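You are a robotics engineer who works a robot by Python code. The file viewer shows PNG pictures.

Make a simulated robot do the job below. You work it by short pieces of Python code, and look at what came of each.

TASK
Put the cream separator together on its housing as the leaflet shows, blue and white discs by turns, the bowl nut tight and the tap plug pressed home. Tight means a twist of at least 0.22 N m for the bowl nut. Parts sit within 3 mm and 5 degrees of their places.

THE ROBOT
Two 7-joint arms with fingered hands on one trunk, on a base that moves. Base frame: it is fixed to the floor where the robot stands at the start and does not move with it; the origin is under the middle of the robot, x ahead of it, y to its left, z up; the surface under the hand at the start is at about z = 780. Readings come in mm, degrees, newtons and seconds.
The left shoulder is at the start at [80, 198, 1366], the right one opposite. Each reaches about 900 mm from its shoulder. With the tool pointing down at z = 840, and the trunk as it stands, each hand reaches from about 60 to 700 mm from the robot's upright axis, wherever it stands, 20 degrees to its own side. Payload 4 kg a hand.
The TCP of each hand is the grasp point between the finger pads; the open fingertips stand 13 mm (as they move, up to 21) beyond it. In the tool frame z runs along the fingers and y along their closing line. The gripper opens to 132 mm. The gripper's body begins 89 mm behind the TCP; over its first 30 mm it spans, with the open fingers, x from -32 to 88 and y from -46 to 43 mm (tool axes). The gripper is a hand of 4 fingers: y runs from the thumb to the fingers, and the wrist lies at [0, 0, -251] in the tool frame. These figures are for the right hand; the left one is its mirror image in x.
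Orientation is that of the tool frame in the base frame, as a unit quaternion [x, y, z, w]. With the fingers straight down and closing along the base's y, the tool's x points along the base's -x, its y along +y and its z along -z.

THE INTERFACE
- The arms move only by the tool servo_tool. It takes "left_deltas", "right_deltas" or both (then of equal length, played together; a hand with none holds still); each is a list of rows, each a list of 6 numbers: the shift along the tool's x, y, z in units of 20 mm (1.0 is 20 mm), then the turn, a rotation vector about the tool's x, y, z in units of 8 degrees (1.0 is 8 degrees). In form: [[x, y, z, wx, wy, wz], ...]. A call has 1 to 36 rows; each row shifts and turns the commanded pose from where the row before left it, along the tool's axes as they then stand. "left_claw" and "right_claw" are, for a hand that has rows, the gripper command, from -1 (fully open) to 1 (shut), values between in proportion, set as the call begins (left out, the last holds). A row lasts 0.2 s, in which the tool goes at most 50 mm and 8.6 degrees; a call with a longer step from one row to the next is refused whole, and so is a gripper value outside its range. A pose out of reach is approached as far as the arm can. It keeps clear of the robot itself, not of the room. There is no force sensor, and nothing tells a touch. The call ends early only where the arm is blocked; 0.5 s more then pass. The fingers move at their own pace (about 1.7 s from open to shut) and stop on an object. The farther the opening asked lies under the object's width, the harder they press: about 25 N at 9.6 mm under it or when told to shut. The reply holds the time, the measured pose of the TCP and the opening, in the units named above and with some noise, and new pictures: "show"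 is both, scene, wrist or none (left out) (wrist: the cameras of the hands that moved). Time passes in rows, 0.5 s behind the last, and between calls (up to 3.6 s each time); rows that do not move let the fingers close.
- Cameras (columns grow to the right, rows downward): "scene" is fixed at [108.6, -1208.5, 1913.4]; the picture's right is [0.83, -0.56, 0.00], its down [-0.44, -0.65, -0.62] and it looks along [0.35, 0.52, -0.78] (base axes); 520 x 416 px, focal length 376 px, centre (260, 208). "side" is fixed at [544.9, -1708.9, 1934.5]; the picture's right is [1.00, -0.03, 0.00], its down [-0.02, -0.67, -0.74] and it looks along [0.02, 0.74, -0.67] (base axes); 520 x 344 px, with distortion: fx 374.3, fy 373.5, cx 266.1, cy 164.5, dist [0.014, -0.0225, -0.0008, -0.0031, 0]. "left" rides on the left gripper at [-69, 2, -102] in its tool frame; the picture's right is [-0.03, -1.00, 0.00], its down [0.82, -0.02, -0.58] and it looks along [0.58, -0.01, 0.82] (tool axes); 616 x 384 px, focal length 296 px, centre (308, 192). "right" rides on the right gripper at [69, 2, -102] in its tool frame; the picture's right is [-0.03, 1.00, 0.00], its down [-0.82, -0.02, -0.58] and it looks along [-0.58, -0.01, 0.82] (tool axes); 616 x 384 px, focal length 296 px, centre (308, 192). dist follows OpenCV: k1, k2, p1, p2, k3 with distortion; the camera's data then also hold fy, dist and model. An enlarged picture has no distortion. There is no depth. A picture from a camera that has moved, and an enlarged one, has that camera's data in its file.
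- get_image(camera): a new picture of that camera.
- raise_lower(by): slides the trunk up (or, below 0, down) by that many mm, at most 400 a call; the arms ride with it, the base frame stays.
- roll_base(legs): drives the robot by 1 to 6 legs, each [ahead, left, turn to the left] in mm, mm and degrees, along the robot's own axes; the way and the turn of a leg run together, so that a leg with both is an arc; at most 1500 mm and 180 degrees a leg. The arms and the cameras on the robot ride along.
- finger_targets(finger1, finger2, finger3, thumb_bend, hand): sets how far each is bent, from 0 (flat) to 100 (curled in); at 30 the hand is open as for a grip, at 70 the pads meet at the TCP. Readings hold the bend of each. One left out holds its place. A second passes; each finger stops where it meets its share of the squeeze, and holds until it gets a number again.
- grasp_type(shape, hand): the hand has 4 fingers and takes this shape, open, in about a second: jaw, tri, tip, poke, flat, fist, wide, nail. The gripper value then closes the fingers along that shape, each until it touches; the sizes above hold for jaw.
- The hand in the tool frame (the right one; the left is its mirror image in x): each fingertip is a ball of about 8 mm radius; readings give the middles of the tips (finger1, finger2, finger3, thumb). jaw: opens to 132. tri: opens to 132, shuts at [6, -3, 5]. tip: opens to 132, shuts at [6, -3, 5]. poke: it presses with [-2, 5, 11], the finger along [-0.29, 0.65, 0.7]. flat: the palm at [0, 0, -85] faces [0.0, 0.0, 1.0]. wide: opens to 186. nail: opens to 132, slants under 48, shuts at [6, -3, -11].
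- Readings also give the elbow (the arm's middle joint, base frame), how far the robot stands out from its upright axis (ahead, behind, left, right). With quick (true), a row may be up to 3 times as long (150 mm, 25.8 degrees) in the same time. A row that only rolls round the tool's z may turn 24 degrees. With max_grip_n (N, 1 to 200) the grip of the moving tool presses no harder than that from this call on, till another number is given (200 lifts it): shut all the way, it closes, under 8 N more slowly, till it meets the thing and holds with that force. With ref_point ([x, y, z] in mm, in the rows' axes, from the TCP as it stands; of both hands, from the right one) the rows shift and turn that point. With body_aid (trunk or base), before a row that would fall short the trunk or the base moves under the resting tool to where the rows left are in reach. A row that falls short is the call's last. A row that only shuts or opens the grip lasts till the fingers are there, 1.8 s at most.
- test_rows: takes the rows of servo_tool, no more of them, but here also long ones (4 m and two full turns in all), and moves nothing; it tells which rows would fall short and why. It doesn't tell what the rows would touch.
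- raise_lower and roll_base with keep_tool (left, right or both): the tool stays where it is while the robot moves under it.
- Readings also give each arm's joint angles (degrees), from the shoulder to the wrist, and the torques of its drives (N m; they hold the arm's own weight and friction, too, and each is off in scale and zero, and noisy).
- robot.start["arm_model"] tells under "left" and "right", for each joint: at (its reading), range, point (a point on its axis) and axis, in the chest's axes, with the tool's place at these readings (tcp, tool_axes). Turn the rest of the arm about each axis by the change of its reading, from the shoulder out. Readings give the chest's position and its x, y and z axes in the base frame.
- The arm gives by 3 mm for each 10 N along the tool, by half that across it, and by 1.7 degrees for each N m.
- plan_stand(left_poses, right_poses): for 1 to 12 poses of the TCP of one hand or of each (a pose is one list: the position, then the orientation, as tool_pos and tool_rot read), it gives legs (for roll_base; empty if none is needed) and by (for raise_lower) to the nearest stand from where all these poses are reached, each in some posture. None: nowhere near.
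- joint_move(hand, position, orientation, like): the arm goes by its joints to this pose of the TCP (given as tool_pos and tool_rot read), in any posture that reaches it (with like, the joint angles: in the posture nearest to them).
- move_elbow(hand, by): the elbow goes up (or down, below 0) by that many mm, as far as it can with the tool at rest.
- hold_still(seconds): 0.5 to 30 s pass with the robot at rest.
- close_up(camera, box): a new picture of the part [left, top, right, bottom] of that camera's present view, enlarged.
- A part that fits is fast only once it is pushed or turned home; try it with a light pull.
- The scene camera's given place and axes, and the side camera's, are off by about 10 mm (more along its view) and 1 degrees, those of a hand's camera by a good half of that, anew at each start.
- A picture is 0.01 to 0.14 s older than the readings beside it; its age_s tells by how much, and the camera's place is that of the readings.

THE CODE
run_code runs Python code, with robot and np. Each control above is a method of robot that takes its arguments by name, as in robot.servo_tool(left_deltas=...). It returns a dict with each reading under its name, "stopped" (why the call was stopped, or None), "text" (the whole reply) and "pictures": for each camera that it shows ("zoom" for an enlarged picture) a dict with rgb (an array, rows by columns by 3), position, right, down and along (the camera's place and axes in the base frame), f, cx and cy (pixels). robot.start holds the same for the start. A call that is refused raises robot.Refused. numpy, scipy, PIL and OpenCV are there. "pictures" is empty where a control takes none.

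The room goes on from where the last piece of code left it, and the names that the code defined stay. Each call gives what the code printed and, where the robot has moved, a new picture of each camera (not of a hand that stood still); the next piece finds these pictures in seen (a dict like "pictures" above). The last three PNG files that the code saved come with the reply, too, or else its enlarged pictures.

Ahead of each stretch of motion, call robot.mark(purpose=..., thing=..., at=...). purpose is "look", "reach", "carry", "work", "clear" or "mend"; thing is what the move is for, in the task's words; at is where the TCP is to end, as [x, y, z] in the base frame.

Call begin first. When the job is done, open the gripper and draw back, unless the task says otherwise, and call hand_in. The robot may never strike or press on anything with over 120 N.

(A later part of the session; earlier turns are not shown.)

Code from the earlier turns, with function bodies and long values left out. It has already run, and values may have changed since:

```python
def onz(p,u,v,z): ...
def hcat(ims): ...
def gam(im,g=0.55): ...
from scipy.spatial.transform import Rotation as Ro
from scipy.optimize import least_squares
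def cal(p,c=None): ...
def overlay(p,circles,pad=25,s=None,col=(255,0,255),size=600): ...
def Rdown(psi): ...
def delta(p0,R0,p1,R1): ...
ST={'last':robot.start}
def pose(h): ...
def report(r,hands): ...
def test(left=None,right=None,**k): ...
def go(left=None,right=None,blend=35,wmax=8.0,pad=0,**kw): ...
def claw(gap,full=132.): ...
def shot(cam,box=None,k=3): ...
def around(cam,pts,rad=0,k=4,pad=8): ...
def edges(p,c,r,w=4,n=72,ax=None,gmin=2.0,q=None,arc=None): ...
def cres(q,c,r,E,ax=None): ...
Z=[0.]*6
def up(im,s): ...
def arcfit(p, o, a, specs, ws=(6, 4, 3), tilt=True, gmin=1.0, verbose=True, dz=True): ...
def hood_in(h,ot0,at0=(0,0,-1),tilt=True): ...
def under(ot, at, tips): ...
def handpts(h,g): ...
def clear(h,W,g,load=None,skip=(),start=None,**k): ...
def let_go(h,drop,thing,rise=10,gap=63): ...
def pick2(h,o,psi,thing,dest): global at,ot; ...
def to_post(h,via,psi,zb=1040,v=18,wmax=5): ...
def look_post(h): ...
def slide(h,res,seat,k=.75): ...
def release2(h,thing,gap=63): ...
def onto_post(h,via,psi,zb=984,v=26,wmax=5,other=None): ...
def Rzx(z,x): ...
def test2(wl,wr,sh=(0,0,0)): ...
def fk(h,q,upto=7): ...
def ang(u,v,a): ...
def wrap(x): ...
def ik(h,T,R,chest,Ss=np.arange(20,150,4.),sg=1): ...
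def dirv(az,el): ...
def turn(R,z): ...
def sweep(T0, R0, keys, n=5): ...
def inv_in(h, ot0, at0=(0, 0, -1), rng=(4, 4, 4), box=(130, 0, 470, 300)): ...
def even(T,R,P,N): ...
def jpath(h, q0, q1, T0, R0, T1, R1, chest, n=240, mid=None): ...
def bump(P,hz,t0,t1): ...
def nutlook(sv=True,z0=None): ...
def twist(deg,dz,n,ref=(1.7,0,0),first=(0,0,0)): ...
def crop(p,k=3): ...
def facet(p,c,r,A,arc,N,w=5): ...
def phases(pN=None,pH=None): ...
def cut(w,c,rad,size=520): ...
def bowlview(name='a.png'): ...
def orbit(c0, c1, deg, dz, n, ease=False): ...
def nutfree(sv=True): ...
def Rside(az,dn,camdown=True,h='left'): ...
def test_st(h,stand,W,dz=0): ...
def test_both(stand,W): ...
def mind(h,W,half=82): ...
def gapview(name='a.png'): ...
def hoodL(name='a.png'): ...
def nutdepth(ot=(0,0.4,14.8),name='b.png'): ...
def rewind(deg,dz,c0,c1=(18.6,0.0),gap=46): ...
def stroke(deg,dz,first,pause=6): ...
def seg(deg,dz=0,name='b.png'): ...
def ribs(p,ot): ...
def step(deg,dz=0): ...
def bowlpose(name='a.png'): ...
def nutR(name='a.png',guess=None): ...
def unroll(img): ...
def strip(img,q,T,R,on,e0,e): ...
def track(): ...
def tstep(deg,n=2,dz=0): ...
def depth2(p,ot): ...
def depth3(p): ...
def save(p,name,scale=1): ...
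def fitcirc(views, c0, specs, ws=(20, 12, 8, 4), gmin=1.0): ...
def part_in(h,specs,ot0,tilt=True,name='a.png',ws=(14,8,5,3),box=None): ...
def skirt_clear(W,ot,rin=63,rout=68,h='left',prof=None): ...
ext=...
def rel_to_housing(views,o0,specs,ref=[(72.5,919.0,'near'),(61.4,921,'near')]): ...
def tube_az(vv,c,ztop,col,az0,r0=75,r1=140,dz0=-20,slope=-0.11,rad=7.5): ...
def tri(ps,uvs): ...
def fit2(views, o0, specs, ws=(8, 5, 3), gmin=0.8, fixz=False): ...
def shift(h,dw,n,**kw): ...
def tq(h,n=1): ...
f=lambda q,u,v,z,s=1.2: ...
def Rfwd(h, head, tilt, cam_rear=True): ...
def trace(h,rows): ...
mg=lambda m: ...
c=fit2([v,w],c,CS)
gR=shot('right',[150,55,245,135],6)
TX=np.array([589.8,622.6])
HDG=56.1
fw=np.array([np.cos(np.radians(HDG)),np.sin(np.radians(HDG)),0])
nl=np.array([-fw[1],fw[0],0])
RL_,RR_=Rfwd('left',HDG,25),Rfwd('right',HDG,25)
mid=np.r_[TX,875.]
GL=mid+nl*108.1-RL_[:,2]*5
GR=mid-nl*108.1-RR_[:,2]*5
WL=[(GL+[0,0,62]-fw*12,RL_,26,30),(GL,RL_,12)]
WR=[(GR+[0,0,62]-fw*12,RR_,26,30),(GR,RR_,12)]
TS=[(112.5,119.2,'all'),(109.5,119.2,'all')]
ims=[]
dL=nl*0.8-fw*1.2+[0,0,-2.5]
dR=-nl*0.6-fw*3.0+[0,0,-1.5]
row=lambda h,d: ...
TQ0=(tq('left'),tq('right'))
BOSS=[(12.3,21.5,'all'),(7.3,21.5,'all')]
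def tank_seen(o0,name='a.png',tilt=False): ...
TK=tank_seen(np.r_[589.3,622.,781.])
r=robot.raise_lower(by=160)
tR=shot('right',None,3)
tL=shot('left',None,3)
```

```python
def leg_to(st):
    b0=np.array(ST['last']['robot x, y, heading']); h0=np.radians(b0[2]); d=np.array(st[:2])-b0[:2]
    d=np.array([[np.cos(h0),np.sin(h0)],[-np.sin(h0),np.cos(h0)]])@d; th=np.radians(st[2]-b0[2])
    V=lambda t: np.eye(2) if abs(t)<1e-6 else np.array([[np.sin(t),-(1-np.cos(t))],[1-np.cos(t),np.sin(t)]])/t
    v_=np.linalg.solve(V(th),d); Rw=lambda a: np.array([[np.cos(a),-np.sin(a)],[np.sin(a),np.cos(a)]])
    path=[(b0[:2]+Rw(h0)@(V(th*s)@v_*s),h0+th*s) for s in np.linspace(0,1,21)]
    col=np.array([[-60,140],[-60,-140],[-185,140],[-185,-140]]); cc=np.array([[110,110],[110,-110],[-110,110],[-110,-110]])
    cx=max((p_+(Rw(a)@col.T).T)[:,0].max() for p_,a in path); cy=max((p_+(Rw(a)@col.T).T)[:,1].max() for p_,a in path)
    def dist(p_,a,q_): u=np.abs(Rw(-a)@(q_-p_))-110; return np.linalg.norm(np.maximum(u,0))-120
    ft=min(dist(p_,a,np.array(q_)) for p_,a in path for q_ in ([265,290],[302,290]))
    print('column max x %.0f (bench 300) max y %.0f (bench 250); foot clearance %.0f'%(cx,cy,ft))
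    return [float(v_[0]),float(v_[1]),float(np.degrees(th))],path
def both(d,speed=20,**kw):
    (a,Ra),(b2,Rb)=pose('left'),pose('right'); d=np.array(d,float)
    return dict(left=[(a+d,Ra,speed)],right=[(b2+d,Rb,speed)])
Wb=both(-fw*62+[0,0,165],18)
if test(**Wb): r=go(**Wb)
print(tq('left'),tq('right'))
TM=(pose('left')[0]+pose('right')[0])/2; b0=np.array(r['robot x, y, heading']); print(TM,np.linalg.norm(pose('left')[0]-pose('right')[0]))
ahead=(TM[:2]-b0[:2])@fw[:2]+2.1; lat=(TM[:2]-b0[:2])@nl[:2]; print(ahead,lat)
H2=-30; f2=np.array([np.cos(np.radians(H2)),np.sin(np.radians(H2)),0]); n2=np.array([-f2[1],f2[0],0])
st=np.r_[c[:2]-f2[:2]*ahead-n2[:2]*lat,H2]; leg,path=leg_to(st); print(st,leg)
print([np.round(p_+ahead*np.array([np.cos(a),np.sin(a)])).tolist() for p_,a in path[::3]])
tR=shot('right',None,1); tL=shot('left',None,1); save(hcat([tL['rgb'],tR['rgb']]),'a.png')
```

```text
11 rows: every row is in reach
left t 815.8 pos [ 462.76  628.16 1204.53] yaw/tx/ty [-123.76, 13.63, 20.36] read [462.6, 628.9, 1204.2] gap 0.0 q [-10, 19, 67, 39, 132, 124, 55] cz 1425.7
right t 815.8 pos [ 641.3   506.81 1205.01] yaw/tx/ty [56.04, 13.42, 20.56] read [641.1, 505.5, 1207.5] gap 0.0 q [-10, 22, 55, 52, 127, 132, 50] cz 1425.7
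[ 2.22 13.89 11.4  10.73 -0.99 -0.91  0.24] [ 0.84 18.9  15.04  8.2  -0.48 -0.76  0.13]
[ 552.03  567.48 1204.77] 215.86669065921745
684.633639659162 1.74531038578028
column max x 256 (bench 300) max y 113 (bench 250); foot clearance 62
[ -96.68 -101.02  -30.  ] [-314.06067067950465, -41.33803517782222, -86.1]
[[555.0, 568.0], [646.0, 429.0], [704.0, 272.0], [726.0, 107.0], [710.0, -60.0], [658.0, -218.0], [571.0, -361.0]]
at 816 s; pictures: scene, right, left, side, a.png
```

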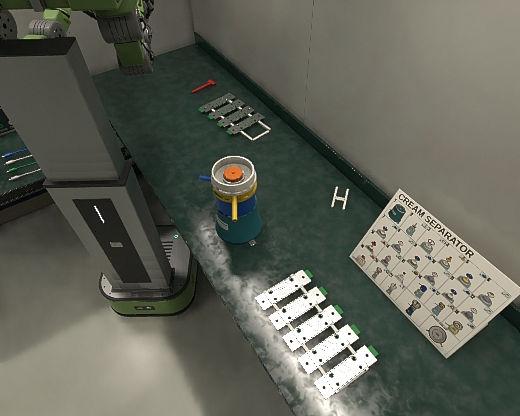

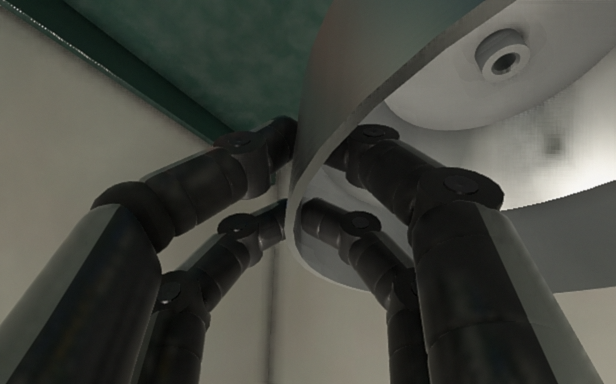

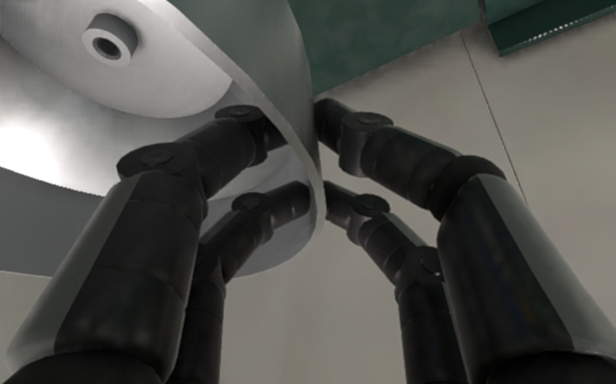

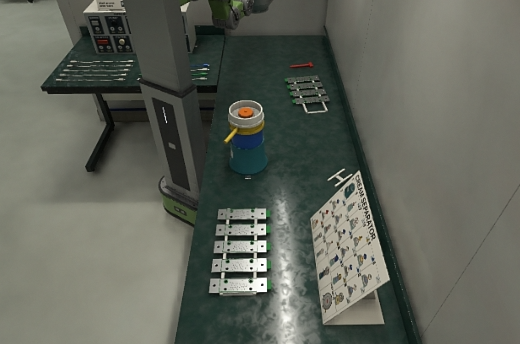

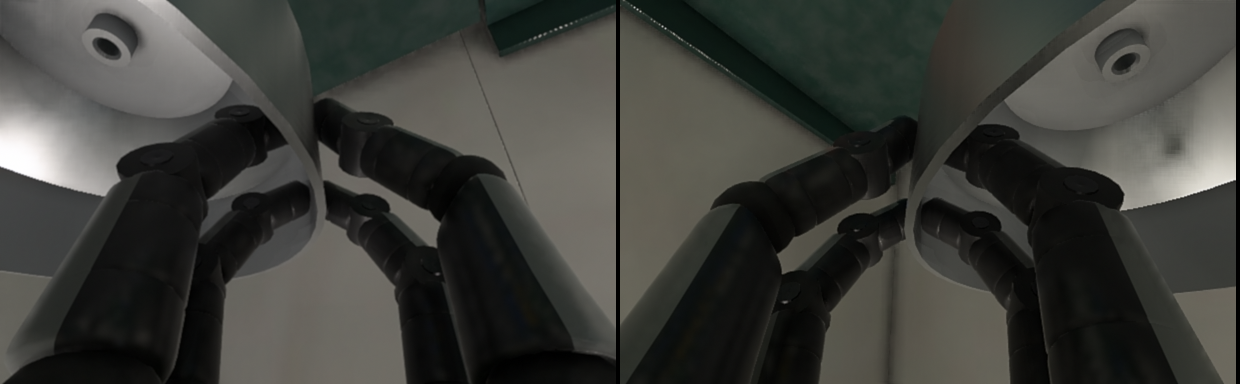

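```python
robot.mark(purpose='carry',thing='tank',at=[551.,-348.,1204.])
r=robot.roll_base(legs=[leg]); report(r,['left','right']); print(r['robot x, y, heading'])
TM=(pose('left')[0]+pose('right')[0])/2; print(TM)
v,w=ext(1000,1230,130,'c.png',6)
```

```text
['cut short: leg 1']
left t 820.4 pos [ 541.38 -355.14 1205.14] yaw/tx/ty [148.48, 21.03, -12.82] read [540.9, -354.8, 1204.5] gap 0.0 q [-10, 19, 67, 39, 132, 124, 55] cz 1427.1
right t 820.4 pos [ 426.86 -540.02 1204.39] yaw/tx/ty [-31.62, 21.03, -12.69] read [427.5, -539.1, 1207.1] gap 0.0 q [-10, 22, 55, 52, 127, 132, 50] cz 1427.1
[-93.6, -90.9, -31.5]
[ 484.12 -447.58 1204.77]
at 820 s; pictures: scene, right, left, side, c.png
```

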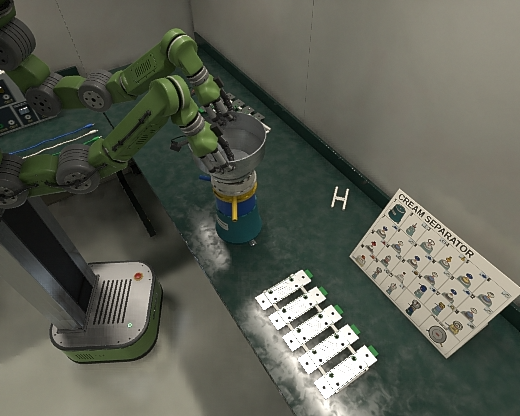

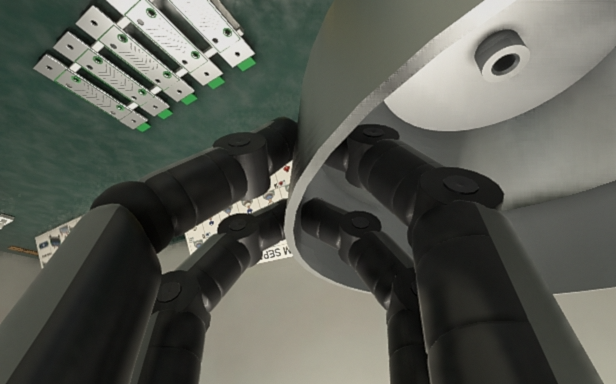

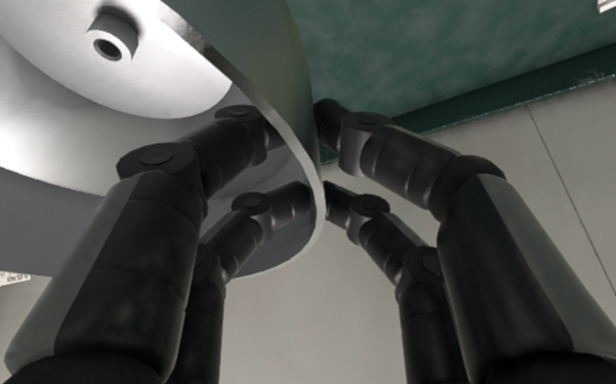

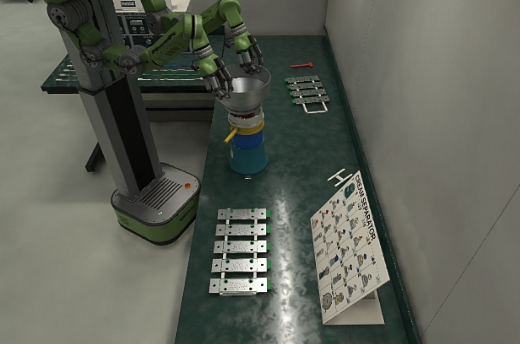

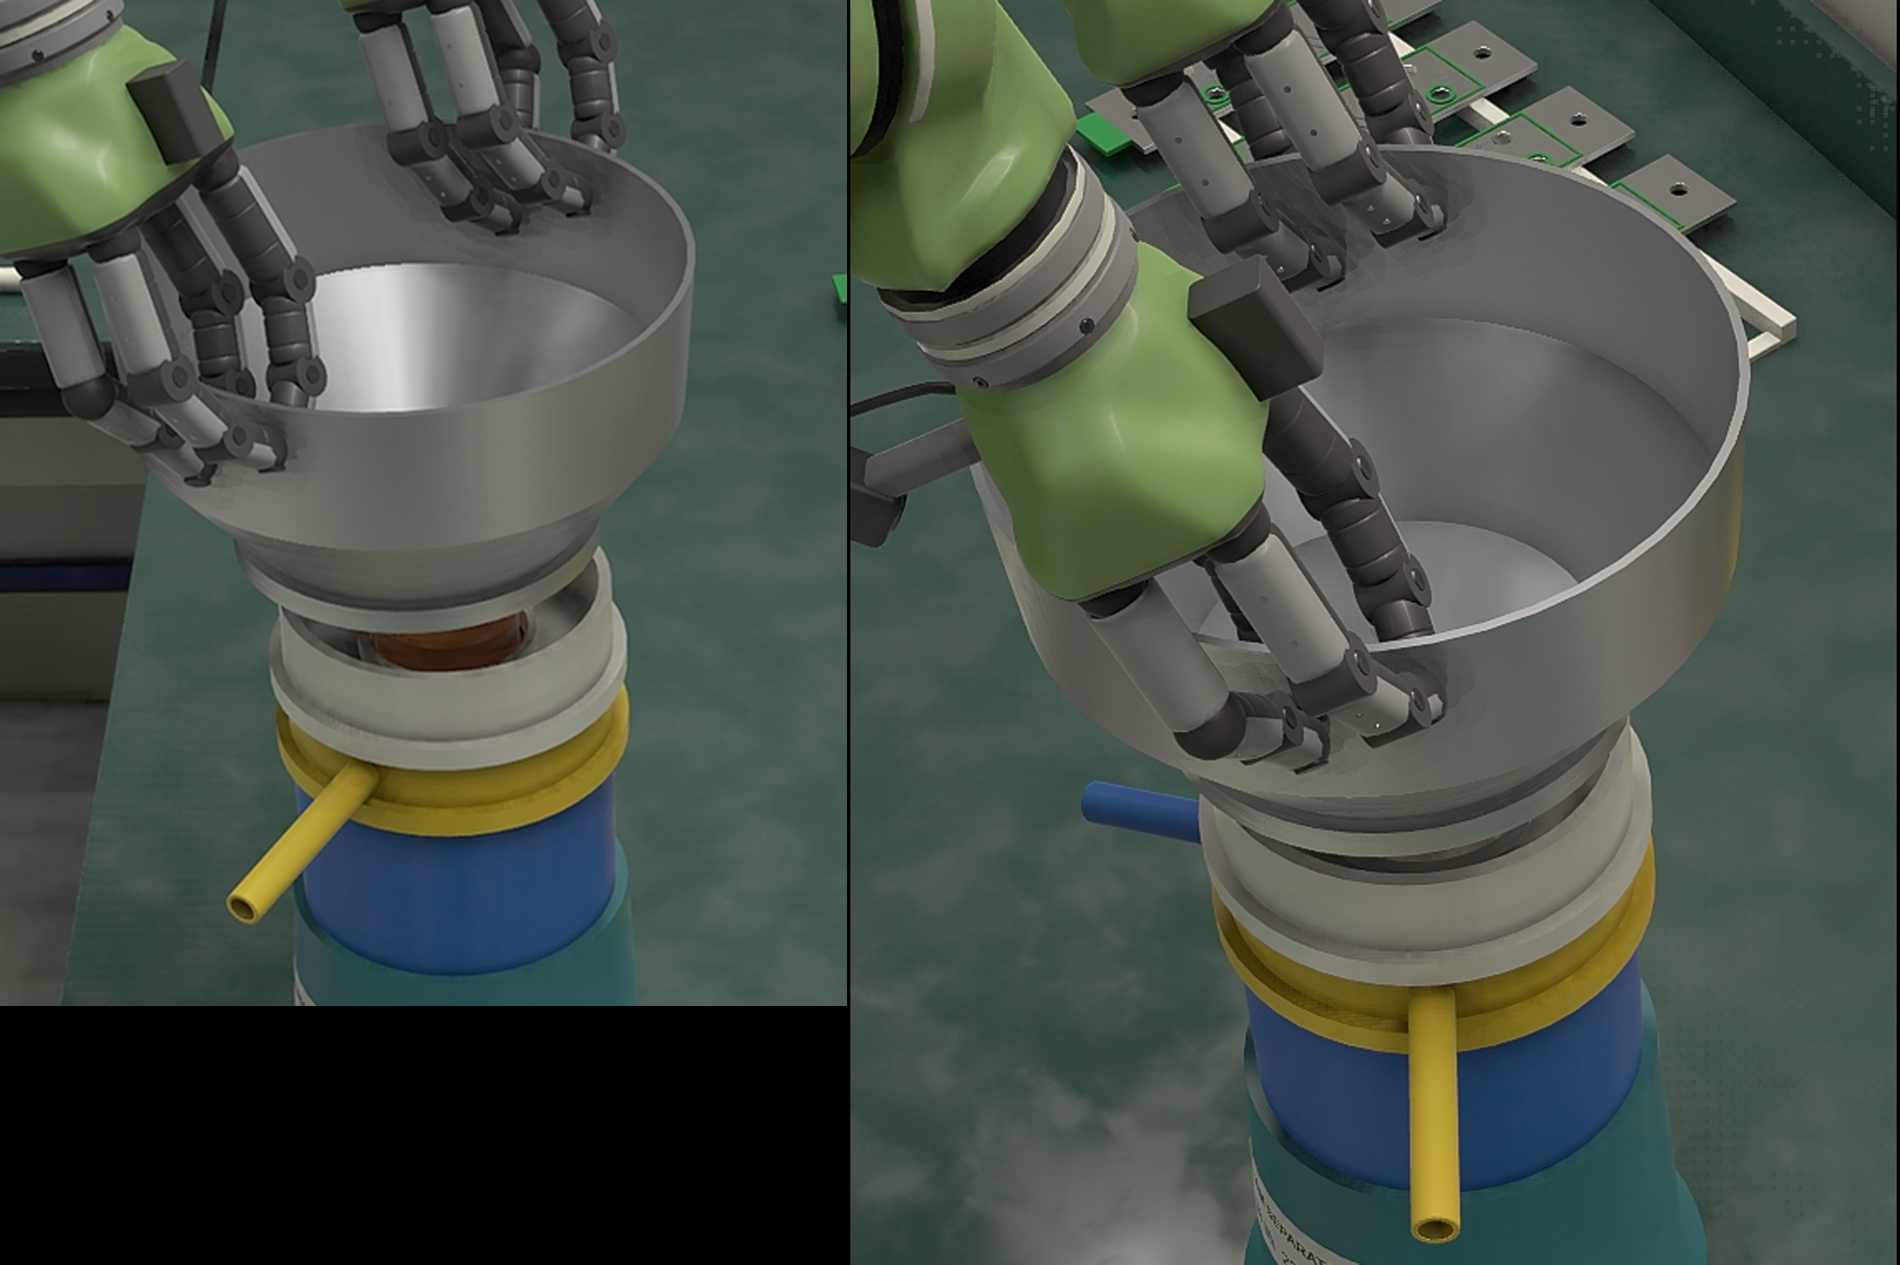

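```python
print(r['stopped']); print('\n'.join(l for l in r['text'].split('\n') if not l.startswith(('left_','right_'))))
def fit2t(views,o0,specs,ws=(8,5,3),gmin=.8,a0=(0,0)):
    x=np.r_[o0,a0].astype(float); x0=x.copy()
    Af=lambda x: Ro.from_rotvec(np.radians([-x[4],x[3],0])).as_matrix()
    for w_ in ws:
        O=[]; A=Af(x)
        for v_ in views:
            q=cal(v_); d=q['position'][:2]-x[:2]; az=np.degrees(np.arctan2(d[1],d[0])); arcs={'near':(az-85,az+85),'far':(az+90,az+270),'all':(0,356)}
            for s_ in specs:
                E=edges(v_,x[:3]+A[:,2]*s_[1],s_[0],w_,ax=A,q=q,gmin=gmin,n=120,arc=arcs[s_[2]])
                if len(E)>4: O.append((q,s_,E))
        def f(x):
            A=Af(x); return np.concatenate([cres(q,x[:3]+A[:,2]*s_[1],s_[0],E,A) for q,s_,E in O]+[(x-x0)*.03])
        s=least_squares(f,x,loss='cauchy',f_scale=max(.6,w_/5)); x=s.x
    A=Af(x); ST['geo']=[(*(x[:3]+A[:,2]*s_[1]),s_[0],A) for s_ in specs]; print('  fit',np.round(x[:3],1),'lean',np.round(x[3:],2),'n',len(s.fun),'med',round(float(np.median(abs(s.fun))),2)); return x
c3=fit2([v,w],c,[(68.1,40.2,'near'),(73.6,0,'near')],ws=(5,3)); g=ST['geo']
TKS=[(112.5,119.2,'all'),(109.5,119.2,'all'),(73.7,0,'near'),(73.7,9.5,'near')]
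tk=fit2t([v,w],[486,-449,1105],TKS,ws=(12,8,5,3)); g=g+ST['geo']
save(hcat([overlay(v,g,size=940),overlay(w,g,size=940)]),'a.png')
```

```text
None
t: 820.4
trunk travel left (down, up): [-836.0, 4.0]
robot x, y, heading: [-93.6, -90.9, -31.5]
stands out: [710.0, 275.0, 276.0, 277.0]
chest position: [-90.0, -96.7, 1427.1]
chest axes: [[0.8538, -0.5206, -0.0038], [0.5206, 0.8538, 0.0003], [0.0031, -0.0023, 1.0]]
cut short: leg 1
  fit [ 497.2 -441.9 1033.6] n 394 med 0.36
  fit [ 488.2 -450.9 1106.4] lean [-0.95  0.76] n 622 med 0.39
at 820 s; pictures: a.png
```

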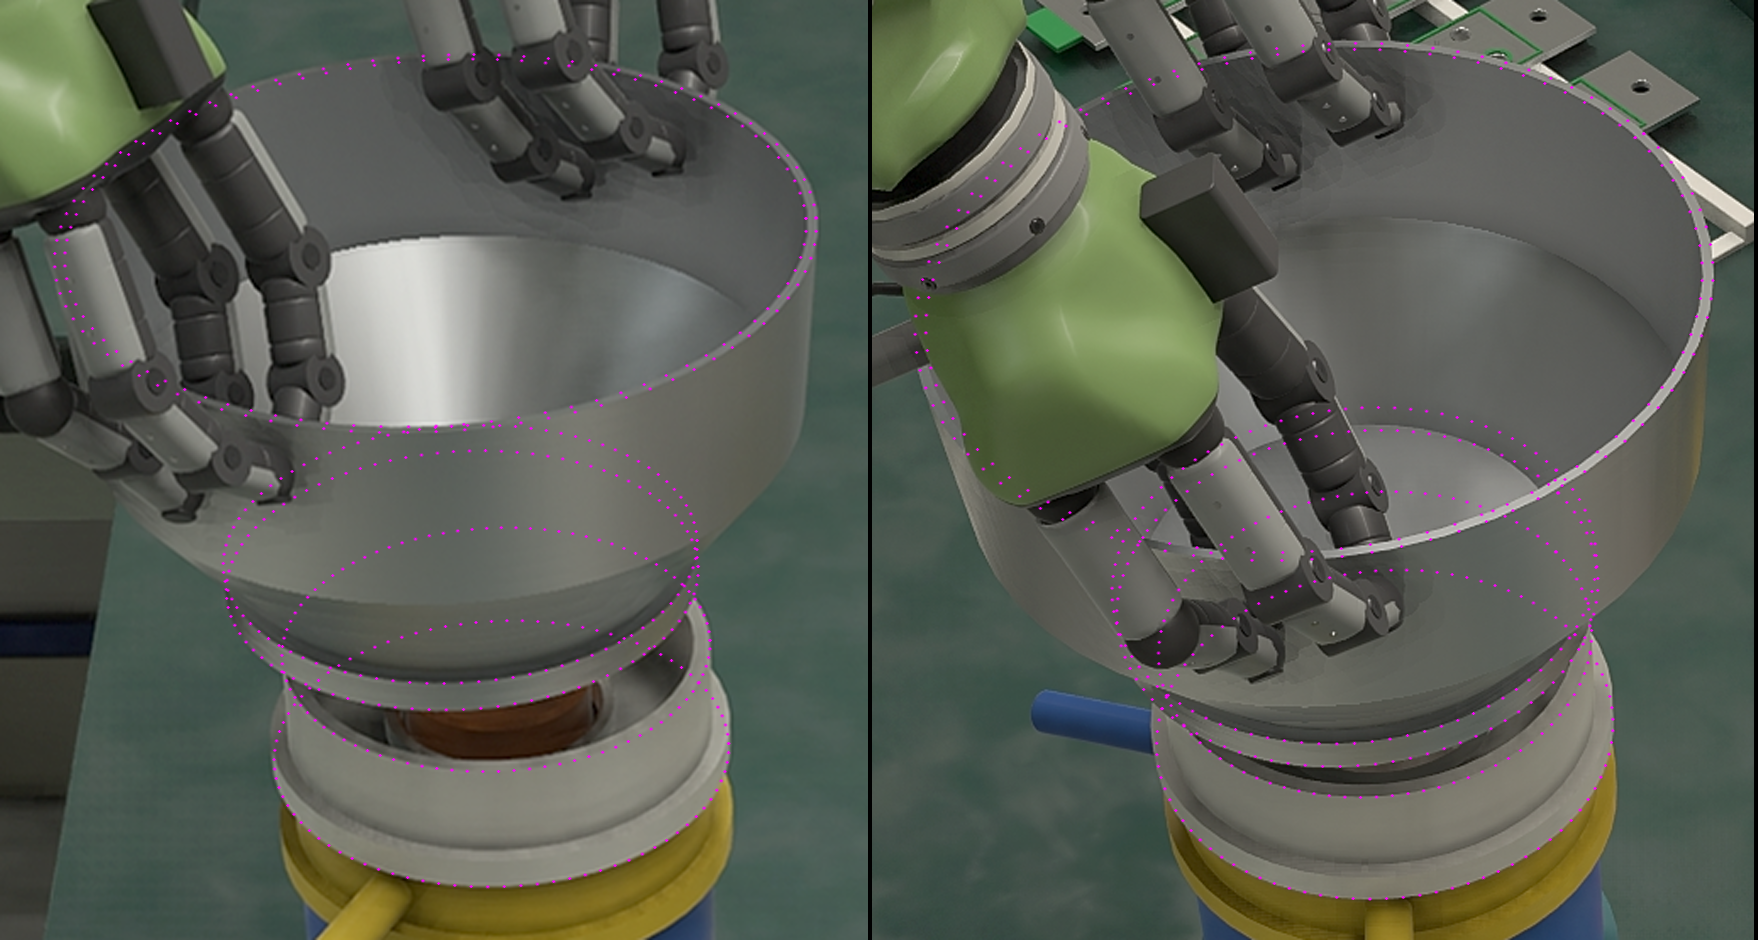

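```python
def rigid(d,rv,cen,n,ease=True,**kw):
    rows={}; s=np.linspace(0,1,n+1); s=(1-np.cos(np.pi*s))/2 if ease and n>2 else s
    for h in ('left','right'):
        T,R=pose(h); P=[];Rs=[]
        for t in s:
            Q=Ro.from_rotvec(np.radians(np.array(rv,float))*t).as_matrix(); P.append(cen+Q@(T-cen)+np.array(d,float)*t); Rs.append(Q@R)
        rows[h+'_deltas']=[[float(x) for x in delta(P[i],Rs[i],P[i+1],Rs[i+1])] for i in range(n)]
    r=robot.servo_tool(**rows,**kw); report(r,['left','right']); return r
robot.mark(purpose='carry',thing='tank',at=[554.,-349.,1167.])
r=rigid([c3[0]-tk[0],c3[1]-tk[1],1079-tk[2]],[tk[4],-tk[3],0],tk[:3],5)
v,w=ext(1000,1200,130,'c.png',6)
tk=fit2t([v,w],[c3[0],c3[1],1079],TKS,ws=(10,6,4,3)); print(tk[:3]-c3)
save(hcat([overlay(v,ST['geo'],size=940),overlay(w,ST['geo'],size=940)]),'a.png')
TQ1=(tq('left'),tq('right'))
```

```text
left t 822.3 pos [ 553.54 -347.91 1177.32] yaw/tx/ty [148.42, 20.12, -12.07] read [553.3, -348.4, 1176.2] gap 0.0 q [-9, 19, 63, 40, 135, 121, 56] cz 1426.0
right t 822.3 pos [ 435.77 -530.56 1178.75] yaw/tx/ty [-31.69, 20.21, -12.17] read [437.6, -530.5, 1179.2] gap 0.0 q [-12, 23, 51, 52, 129, 129, 54] cz 1426.0
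  fit [ 497.7 -442.2 1079.1] lean [-0.04  0.24] n 631 med 0.32
[ 0.52 -0.34 45.5 ]
at 822 s; pictures: scene, right, left, side, c.png, a.png
```

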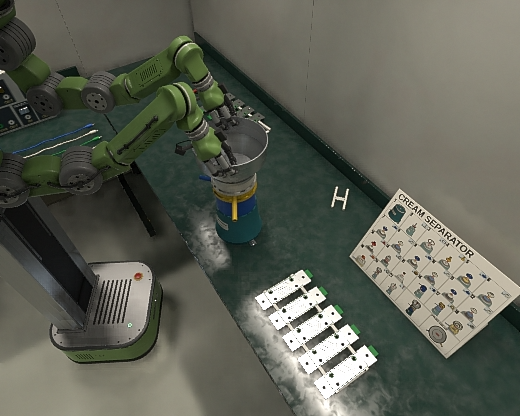

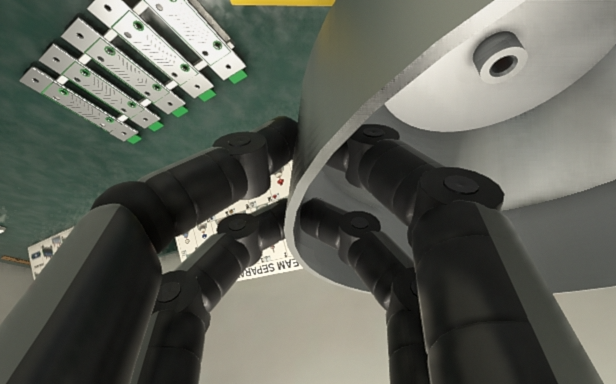

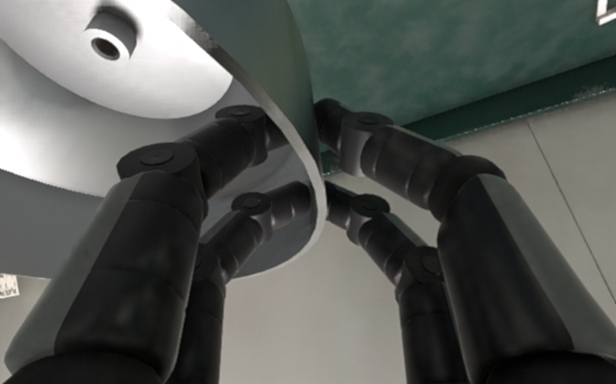

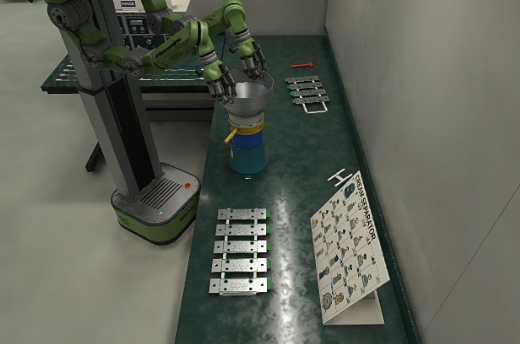

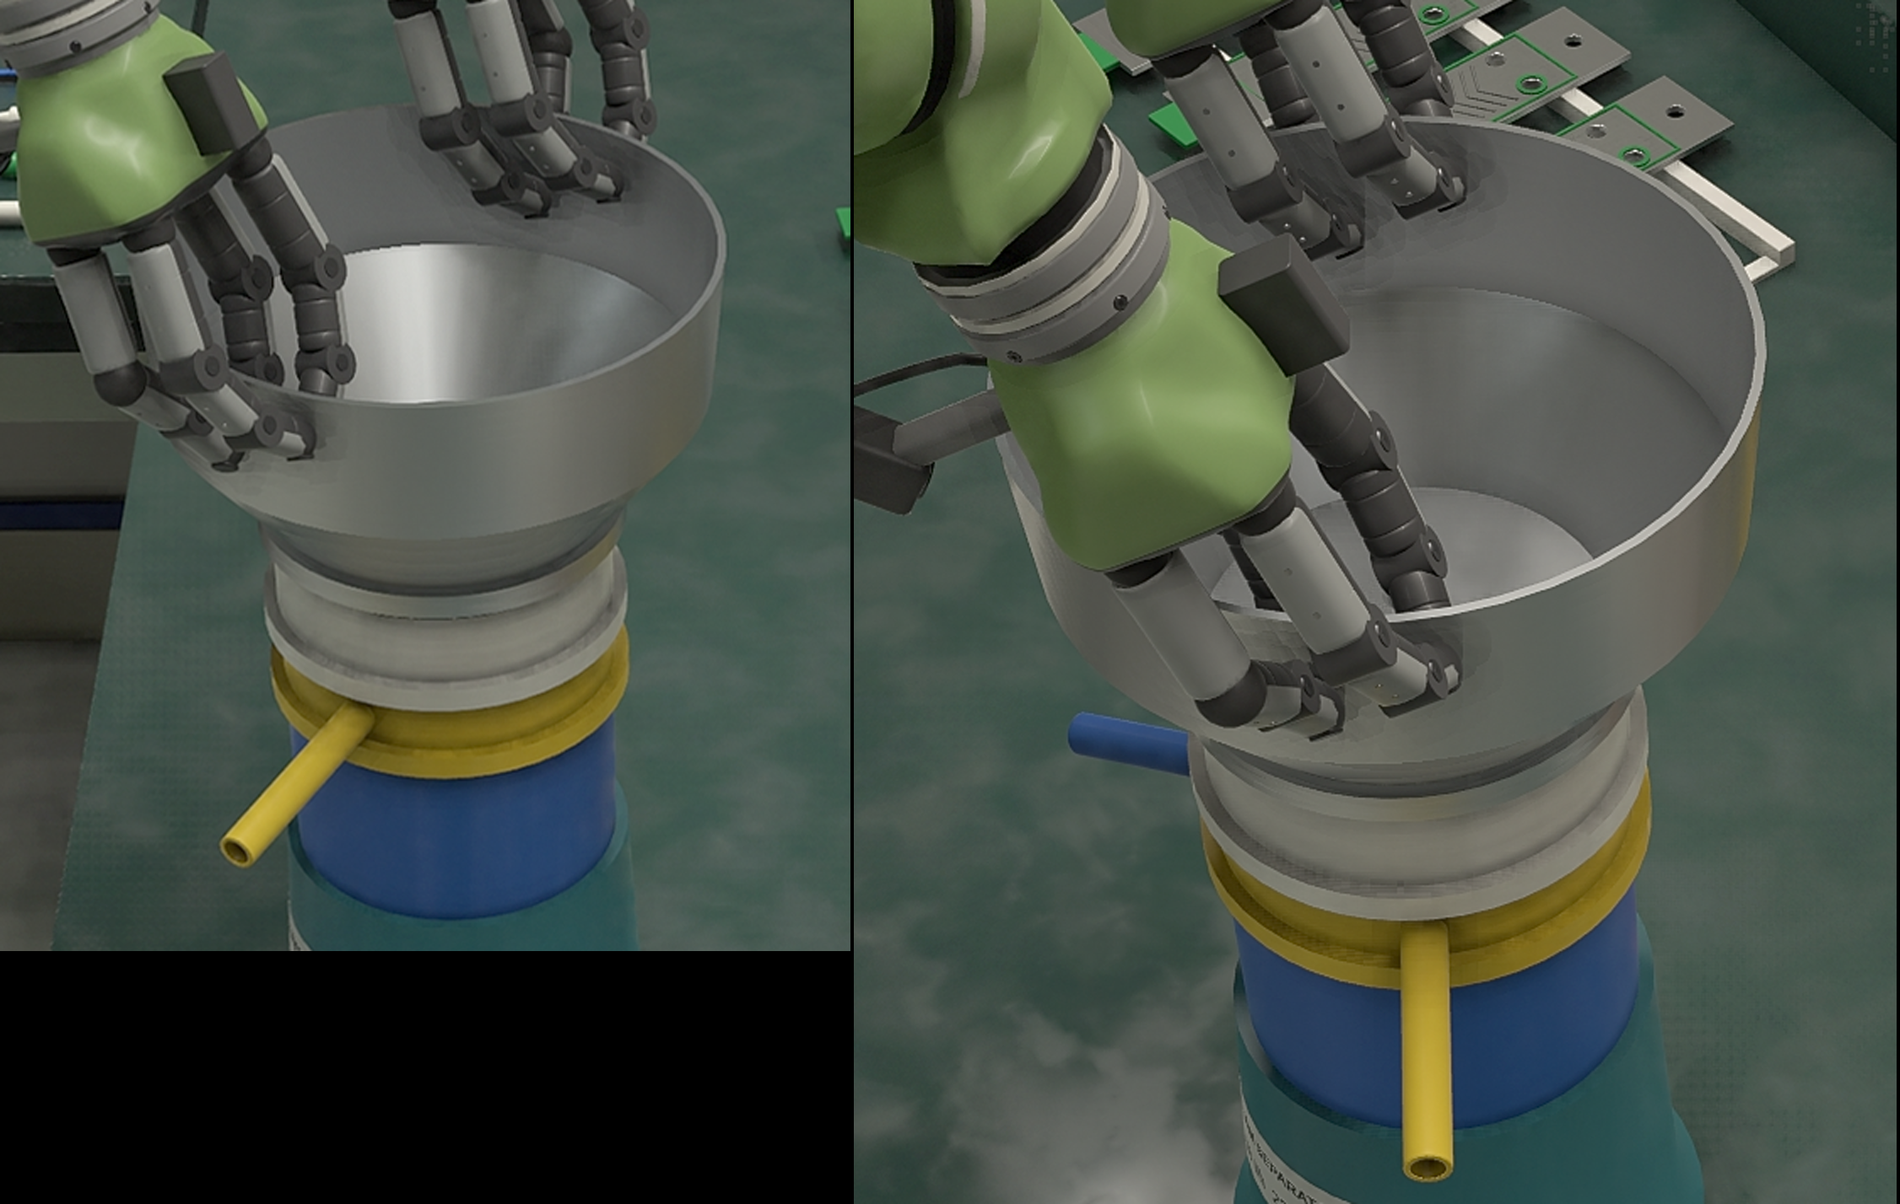

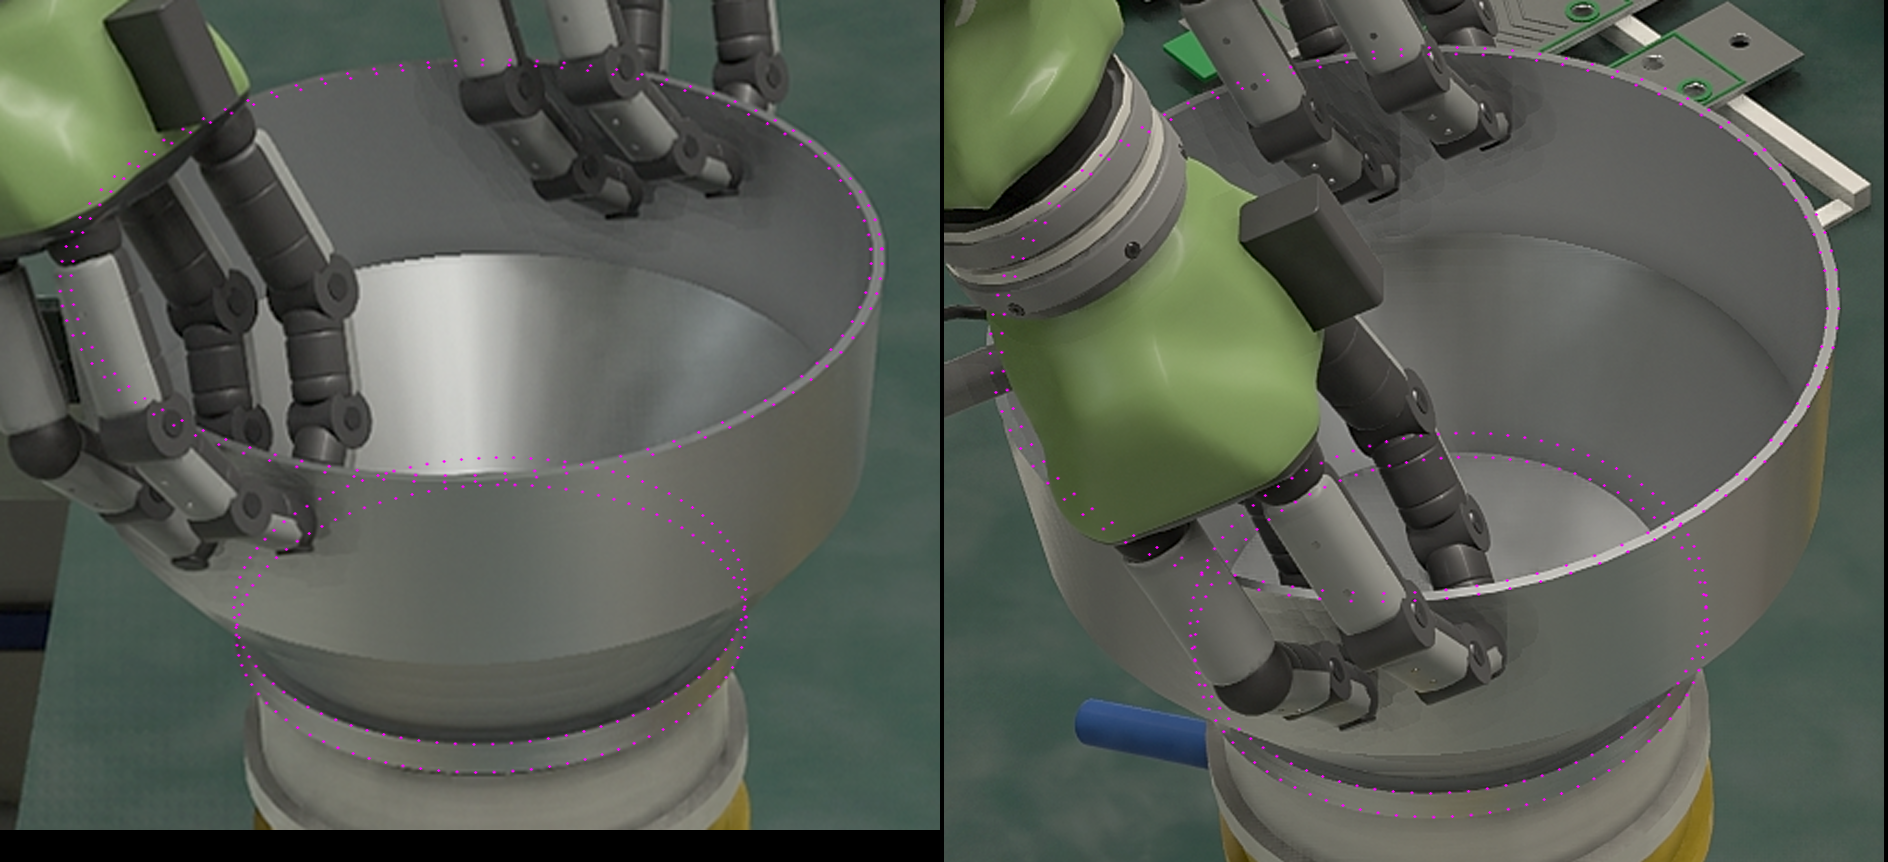

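```python
r=rigid([-0.4,0.4,-12.6],[0,0,0],tk[:3],5); print(tq('left')-TQ1[0],tq('right')-TQ1[1])
v,w=ext(1000,1200,130,'c.png',6)
tk=fit2t([v,w],c3+[0,0,34.2],TKS,ws=(6,4,3)); print(tk[:3]-c3)
c4=fit2([v,w],c3,[(73.6,0,'near'),(73.6,9.5,'near')],ws=(4,3))
```

```text
left t 823.7 pos [ 552.62 -346.92 1166.84] yaw/tx/ty [148.42, 20.27, -12.17] read [551.7, -347.4, 1166.8] gap 0.0 q [-9, 17, 63, 41, 136, 120, 57] cz 1425.7
right t 823.7 pos [ 436.22 -529.3  1166.41] yaw/tx/ty [-31.69, 20.3, -12.09] read [436.8, -530.0, 1169.1] gap 0.0 q [-12, 22, 50, 54, 130, 127, 55] cz 1425.7
[-0.4  -1.95 -3.36 -2.98  0.19  0.61  0.01] [ 0.63 -1.56 -2.23 -1.24  0.39  0.2  -0.02]
  fit [ 496.7 -440.7 1068.6] lean [-0.1   0.14] n 626 med 0.31
[-0.53  1.21 35.01]
  fit [ 496.5 -441.1 1034.2] n 441 med 0.47
at 824 s; pictures: scene, right, left, side, c.png
```

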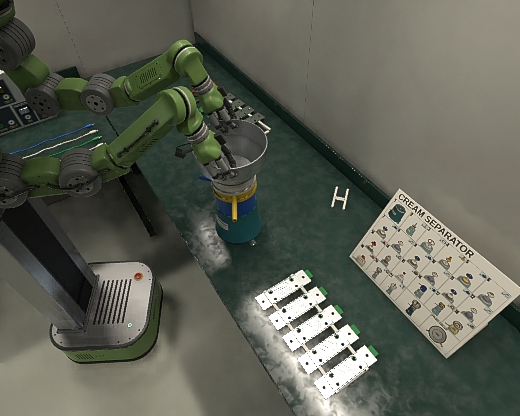

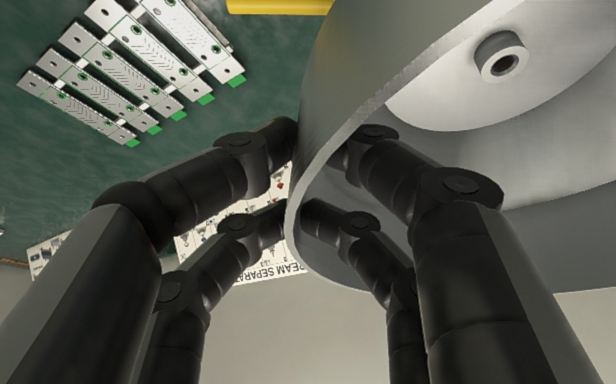

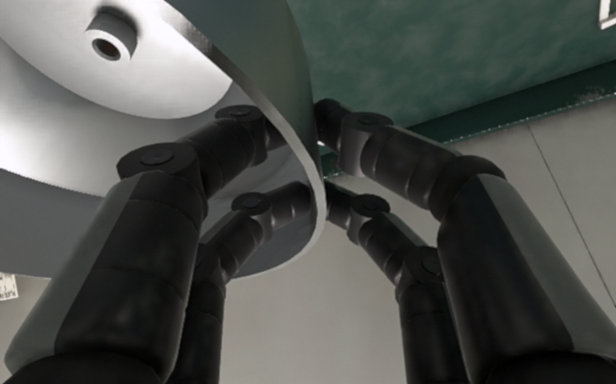

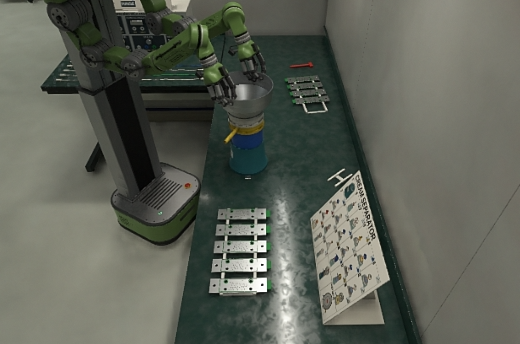

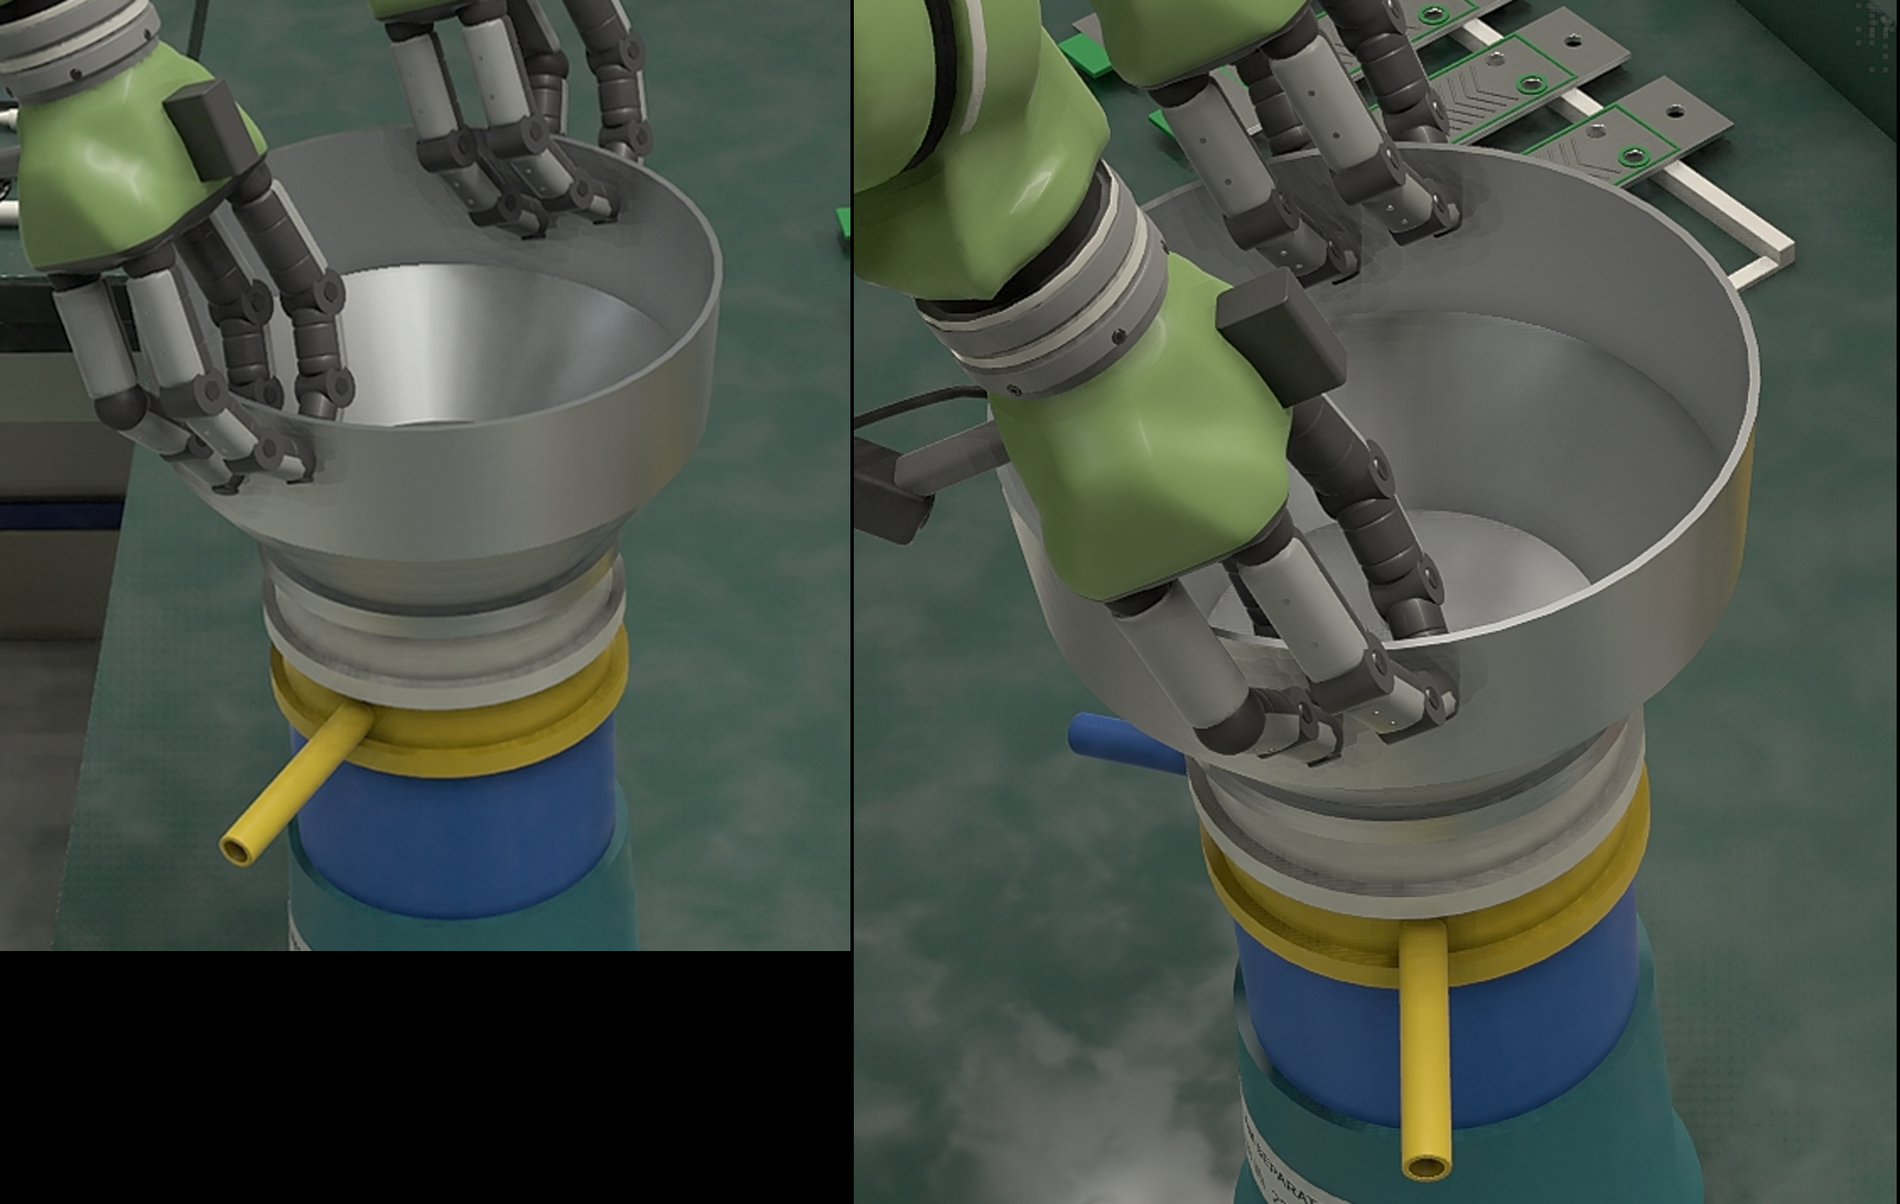

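```python
TKO=tk[:3].copy()
qg=cal(gR)
for nm,uv,z in [('tip face',(880,160),785.5),('head top a',(266,606),795.5),('head top b',(214,664),795.5),('head top c',(484,815),795.5),('head top d',(570,768),795.5)]:
    print(nm,onz(qg,uv[0]/2,uv[1]/2,z))
def ikw(h,T,R,st,cz):
    Q=Ro.from_euler('z',-st[2],degrees=True).as_matrix(); m=ik(h,Q@(np.array(T,float)-[st[0],st[1],0]),Q@R,np.array([4.,0,cz]))
    return None if m is None else (round(float(m[0]),1),np.round(m[1]).astype(int).tolist(),round(float(m[2])))
def Rhor(az,side,dn=0):
    # right hand pointing along az (dn degrees down), closing line upright; camera to the left (+1) or right (-1)
    a=np.radians(az); z=np.array([np.cos(a)*np.cos(np.radians(dn)),np.sin(a)*np.cos(np.radians(dn)),-np.sin(np.radians(dn))]); x=side*np.array([-np.sin(a),np.cos(a),0]); return np.stack([x,np.cross(z,x),z],1)
SP=(250,-20,-30)
for cz in (1380,1340,1300):
    print(cz,'pick',ikw('left',(837,454,796),Rdown(187.6),SP,cz))
for Hh,az in [((720,20,920),25),((760,60,920),25),((700,80,920),40),((740,100,960),35)]:
    u=np.array([np.cos(np.radians(az)),np.sin(np.radians(az)),0])
    print(Hh,az,'L',ikw('left',Hh,Rdown(az),SP,1340))
    for s in (1,-1): print('    R',s,ikw('right',np.array(Hh)-u*60,Rhor(az,s),SP,1340),ikw('right',np.array(Hh)-u*140,Rhor(az,s),SP,1340))
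for st_ in [(0,-50,-30),(-20,-60,-30),(20,-50,-30),(40,-50,-30)]:
    print(st_,[ikw('right',(497,-441,z),Rdown(y_),st_,1432) for y_ in (88.6,-91.4) for z in (1208,1240)])
save(seen['scene'],'a.png')
```

```text
tip face [757.81 444.23 785.5 ]
head top a [880.85 437.   795.5 ]
head top b [897.22 438.97 795.5 ]
head top c [892.57 481.67 795.5 ]
head top d [873.28 483.28 795.5 ]
1380 pick (11.0, [69, 43, -2, 35, 153, 91, 31], 1155)
1340 pick (15.5, [69, 33, 15, 36, 149, 101, 27], 1114)
1300 pick (20.9, [69, 30, 19, 43, 143, 112, 22], 1072)
(720, 20, 920) 25 L (17.3, [13, -39, 72, 78, 121, 147, -107], 1089)
    R 1 (36.1, [-59, -30, 32, 74, 11, 17, -19], 1028) (34.2, [-61, -31, 8, 99, 18, 17, -26], 1028)
    R -1 (36.1, [-59, -30, 32, 74, 11, 17, 161], 1028) (34.2, [-61, -31, 8, 99, 18, 17, 154], 1028)
(760, 60, 920) 25 L (17.4, [21, -31, 70, 73, 121, 147, -116], 1089)
    R 1 (45.1, [-62, -21, 34, 63, 22, 18, -30], 1028) (33.7, [-64, -32, 28, 80, 29, 19, -38], 1028)
    R -1 (45.1, [-62, -21, 34, 63, 22, 18, 150], 1028) (33.7, [-64, -32, 28, 80, 29, 19, 142], 1028)
(700, 80, 920) 40 L (17.4, [24, -46, 72, 86, 121, 147, -103], 1089)
    R 1 (38.5, [-55, -28, 34, 70, -55, 24, 41], 1028) (32.6, [-48, -33, 19, 91, -66, 30, 49], 1028)
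    R -1 (38.5, [-55, -28, 34, 70, -55, 24, -139], 1028) (32.6, [-48, -33, 19, 91, -66, 30, -131], 1028)
(740, 100, 960) 35 L (7.1, [28, -40, 81, 75, 112, 157, -121], 1109)
    R 1 (43.7, [-60, -22, 33, 73, -42, 9, 38], 1027) (33.6, [-58, -32, 25, 91, -52, 10, 46], 1027)
    R -1 (43.7, [-60, -22, 33, 73, -42, 9, -142], 1027) (33.6, [-58, -32, 25, 91, -52, 10, -134], 1027)
(0, -50, -30) [(7.0, [-11, 38, 59, 19, 112, 157, -85], 1357), (7.0, [-11, 43, 63, 10, 112, 157, -85], 1389), (7.0, [-11, 38, 59, 19, 112, 157, 95], 1357), (7.0, [-11, 43, 63, 10, 112, 157, 95], 1389)]
(-20, -60, -30) [(9.6, [-13, 44, 56, 12, 121, 147, -75], 1377), (7.0, [-13, 48, 54, 14, 112, 157, -84], 1389), (9.6, [-13, 44, 56, 12, 121, 147, 105], 1377), (7.0, [-13, 48, 54, 14, 112, 157, 96], 1389)]
(20, -50, -30) [(7.0, [-10, 32, 69, 15, 112, 157, -86], 1357), (4.3, [-10, 37, 73, 6, 112, 157, -86], 1389), (7.0, [-10, 32, 69, 15, 112, 157, 94], 1357), (4.3, [-10, 37, 73, 6, 112, 157, 94], 1389)]
(40, -50, -30) [(7.0, [-10, 26, 78, 12, 112, 157, -87], 1357), (0.8, [-10, 32, 82, 3, 112, 157, -87], 1389), (7.0, [-10, 26, 78, 12, 112, 157, 93], 1357), (0.8, [-10, 32, 82, 3, 112, 157, 93], 1389)]
at 824 s; pictures: a.png
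```

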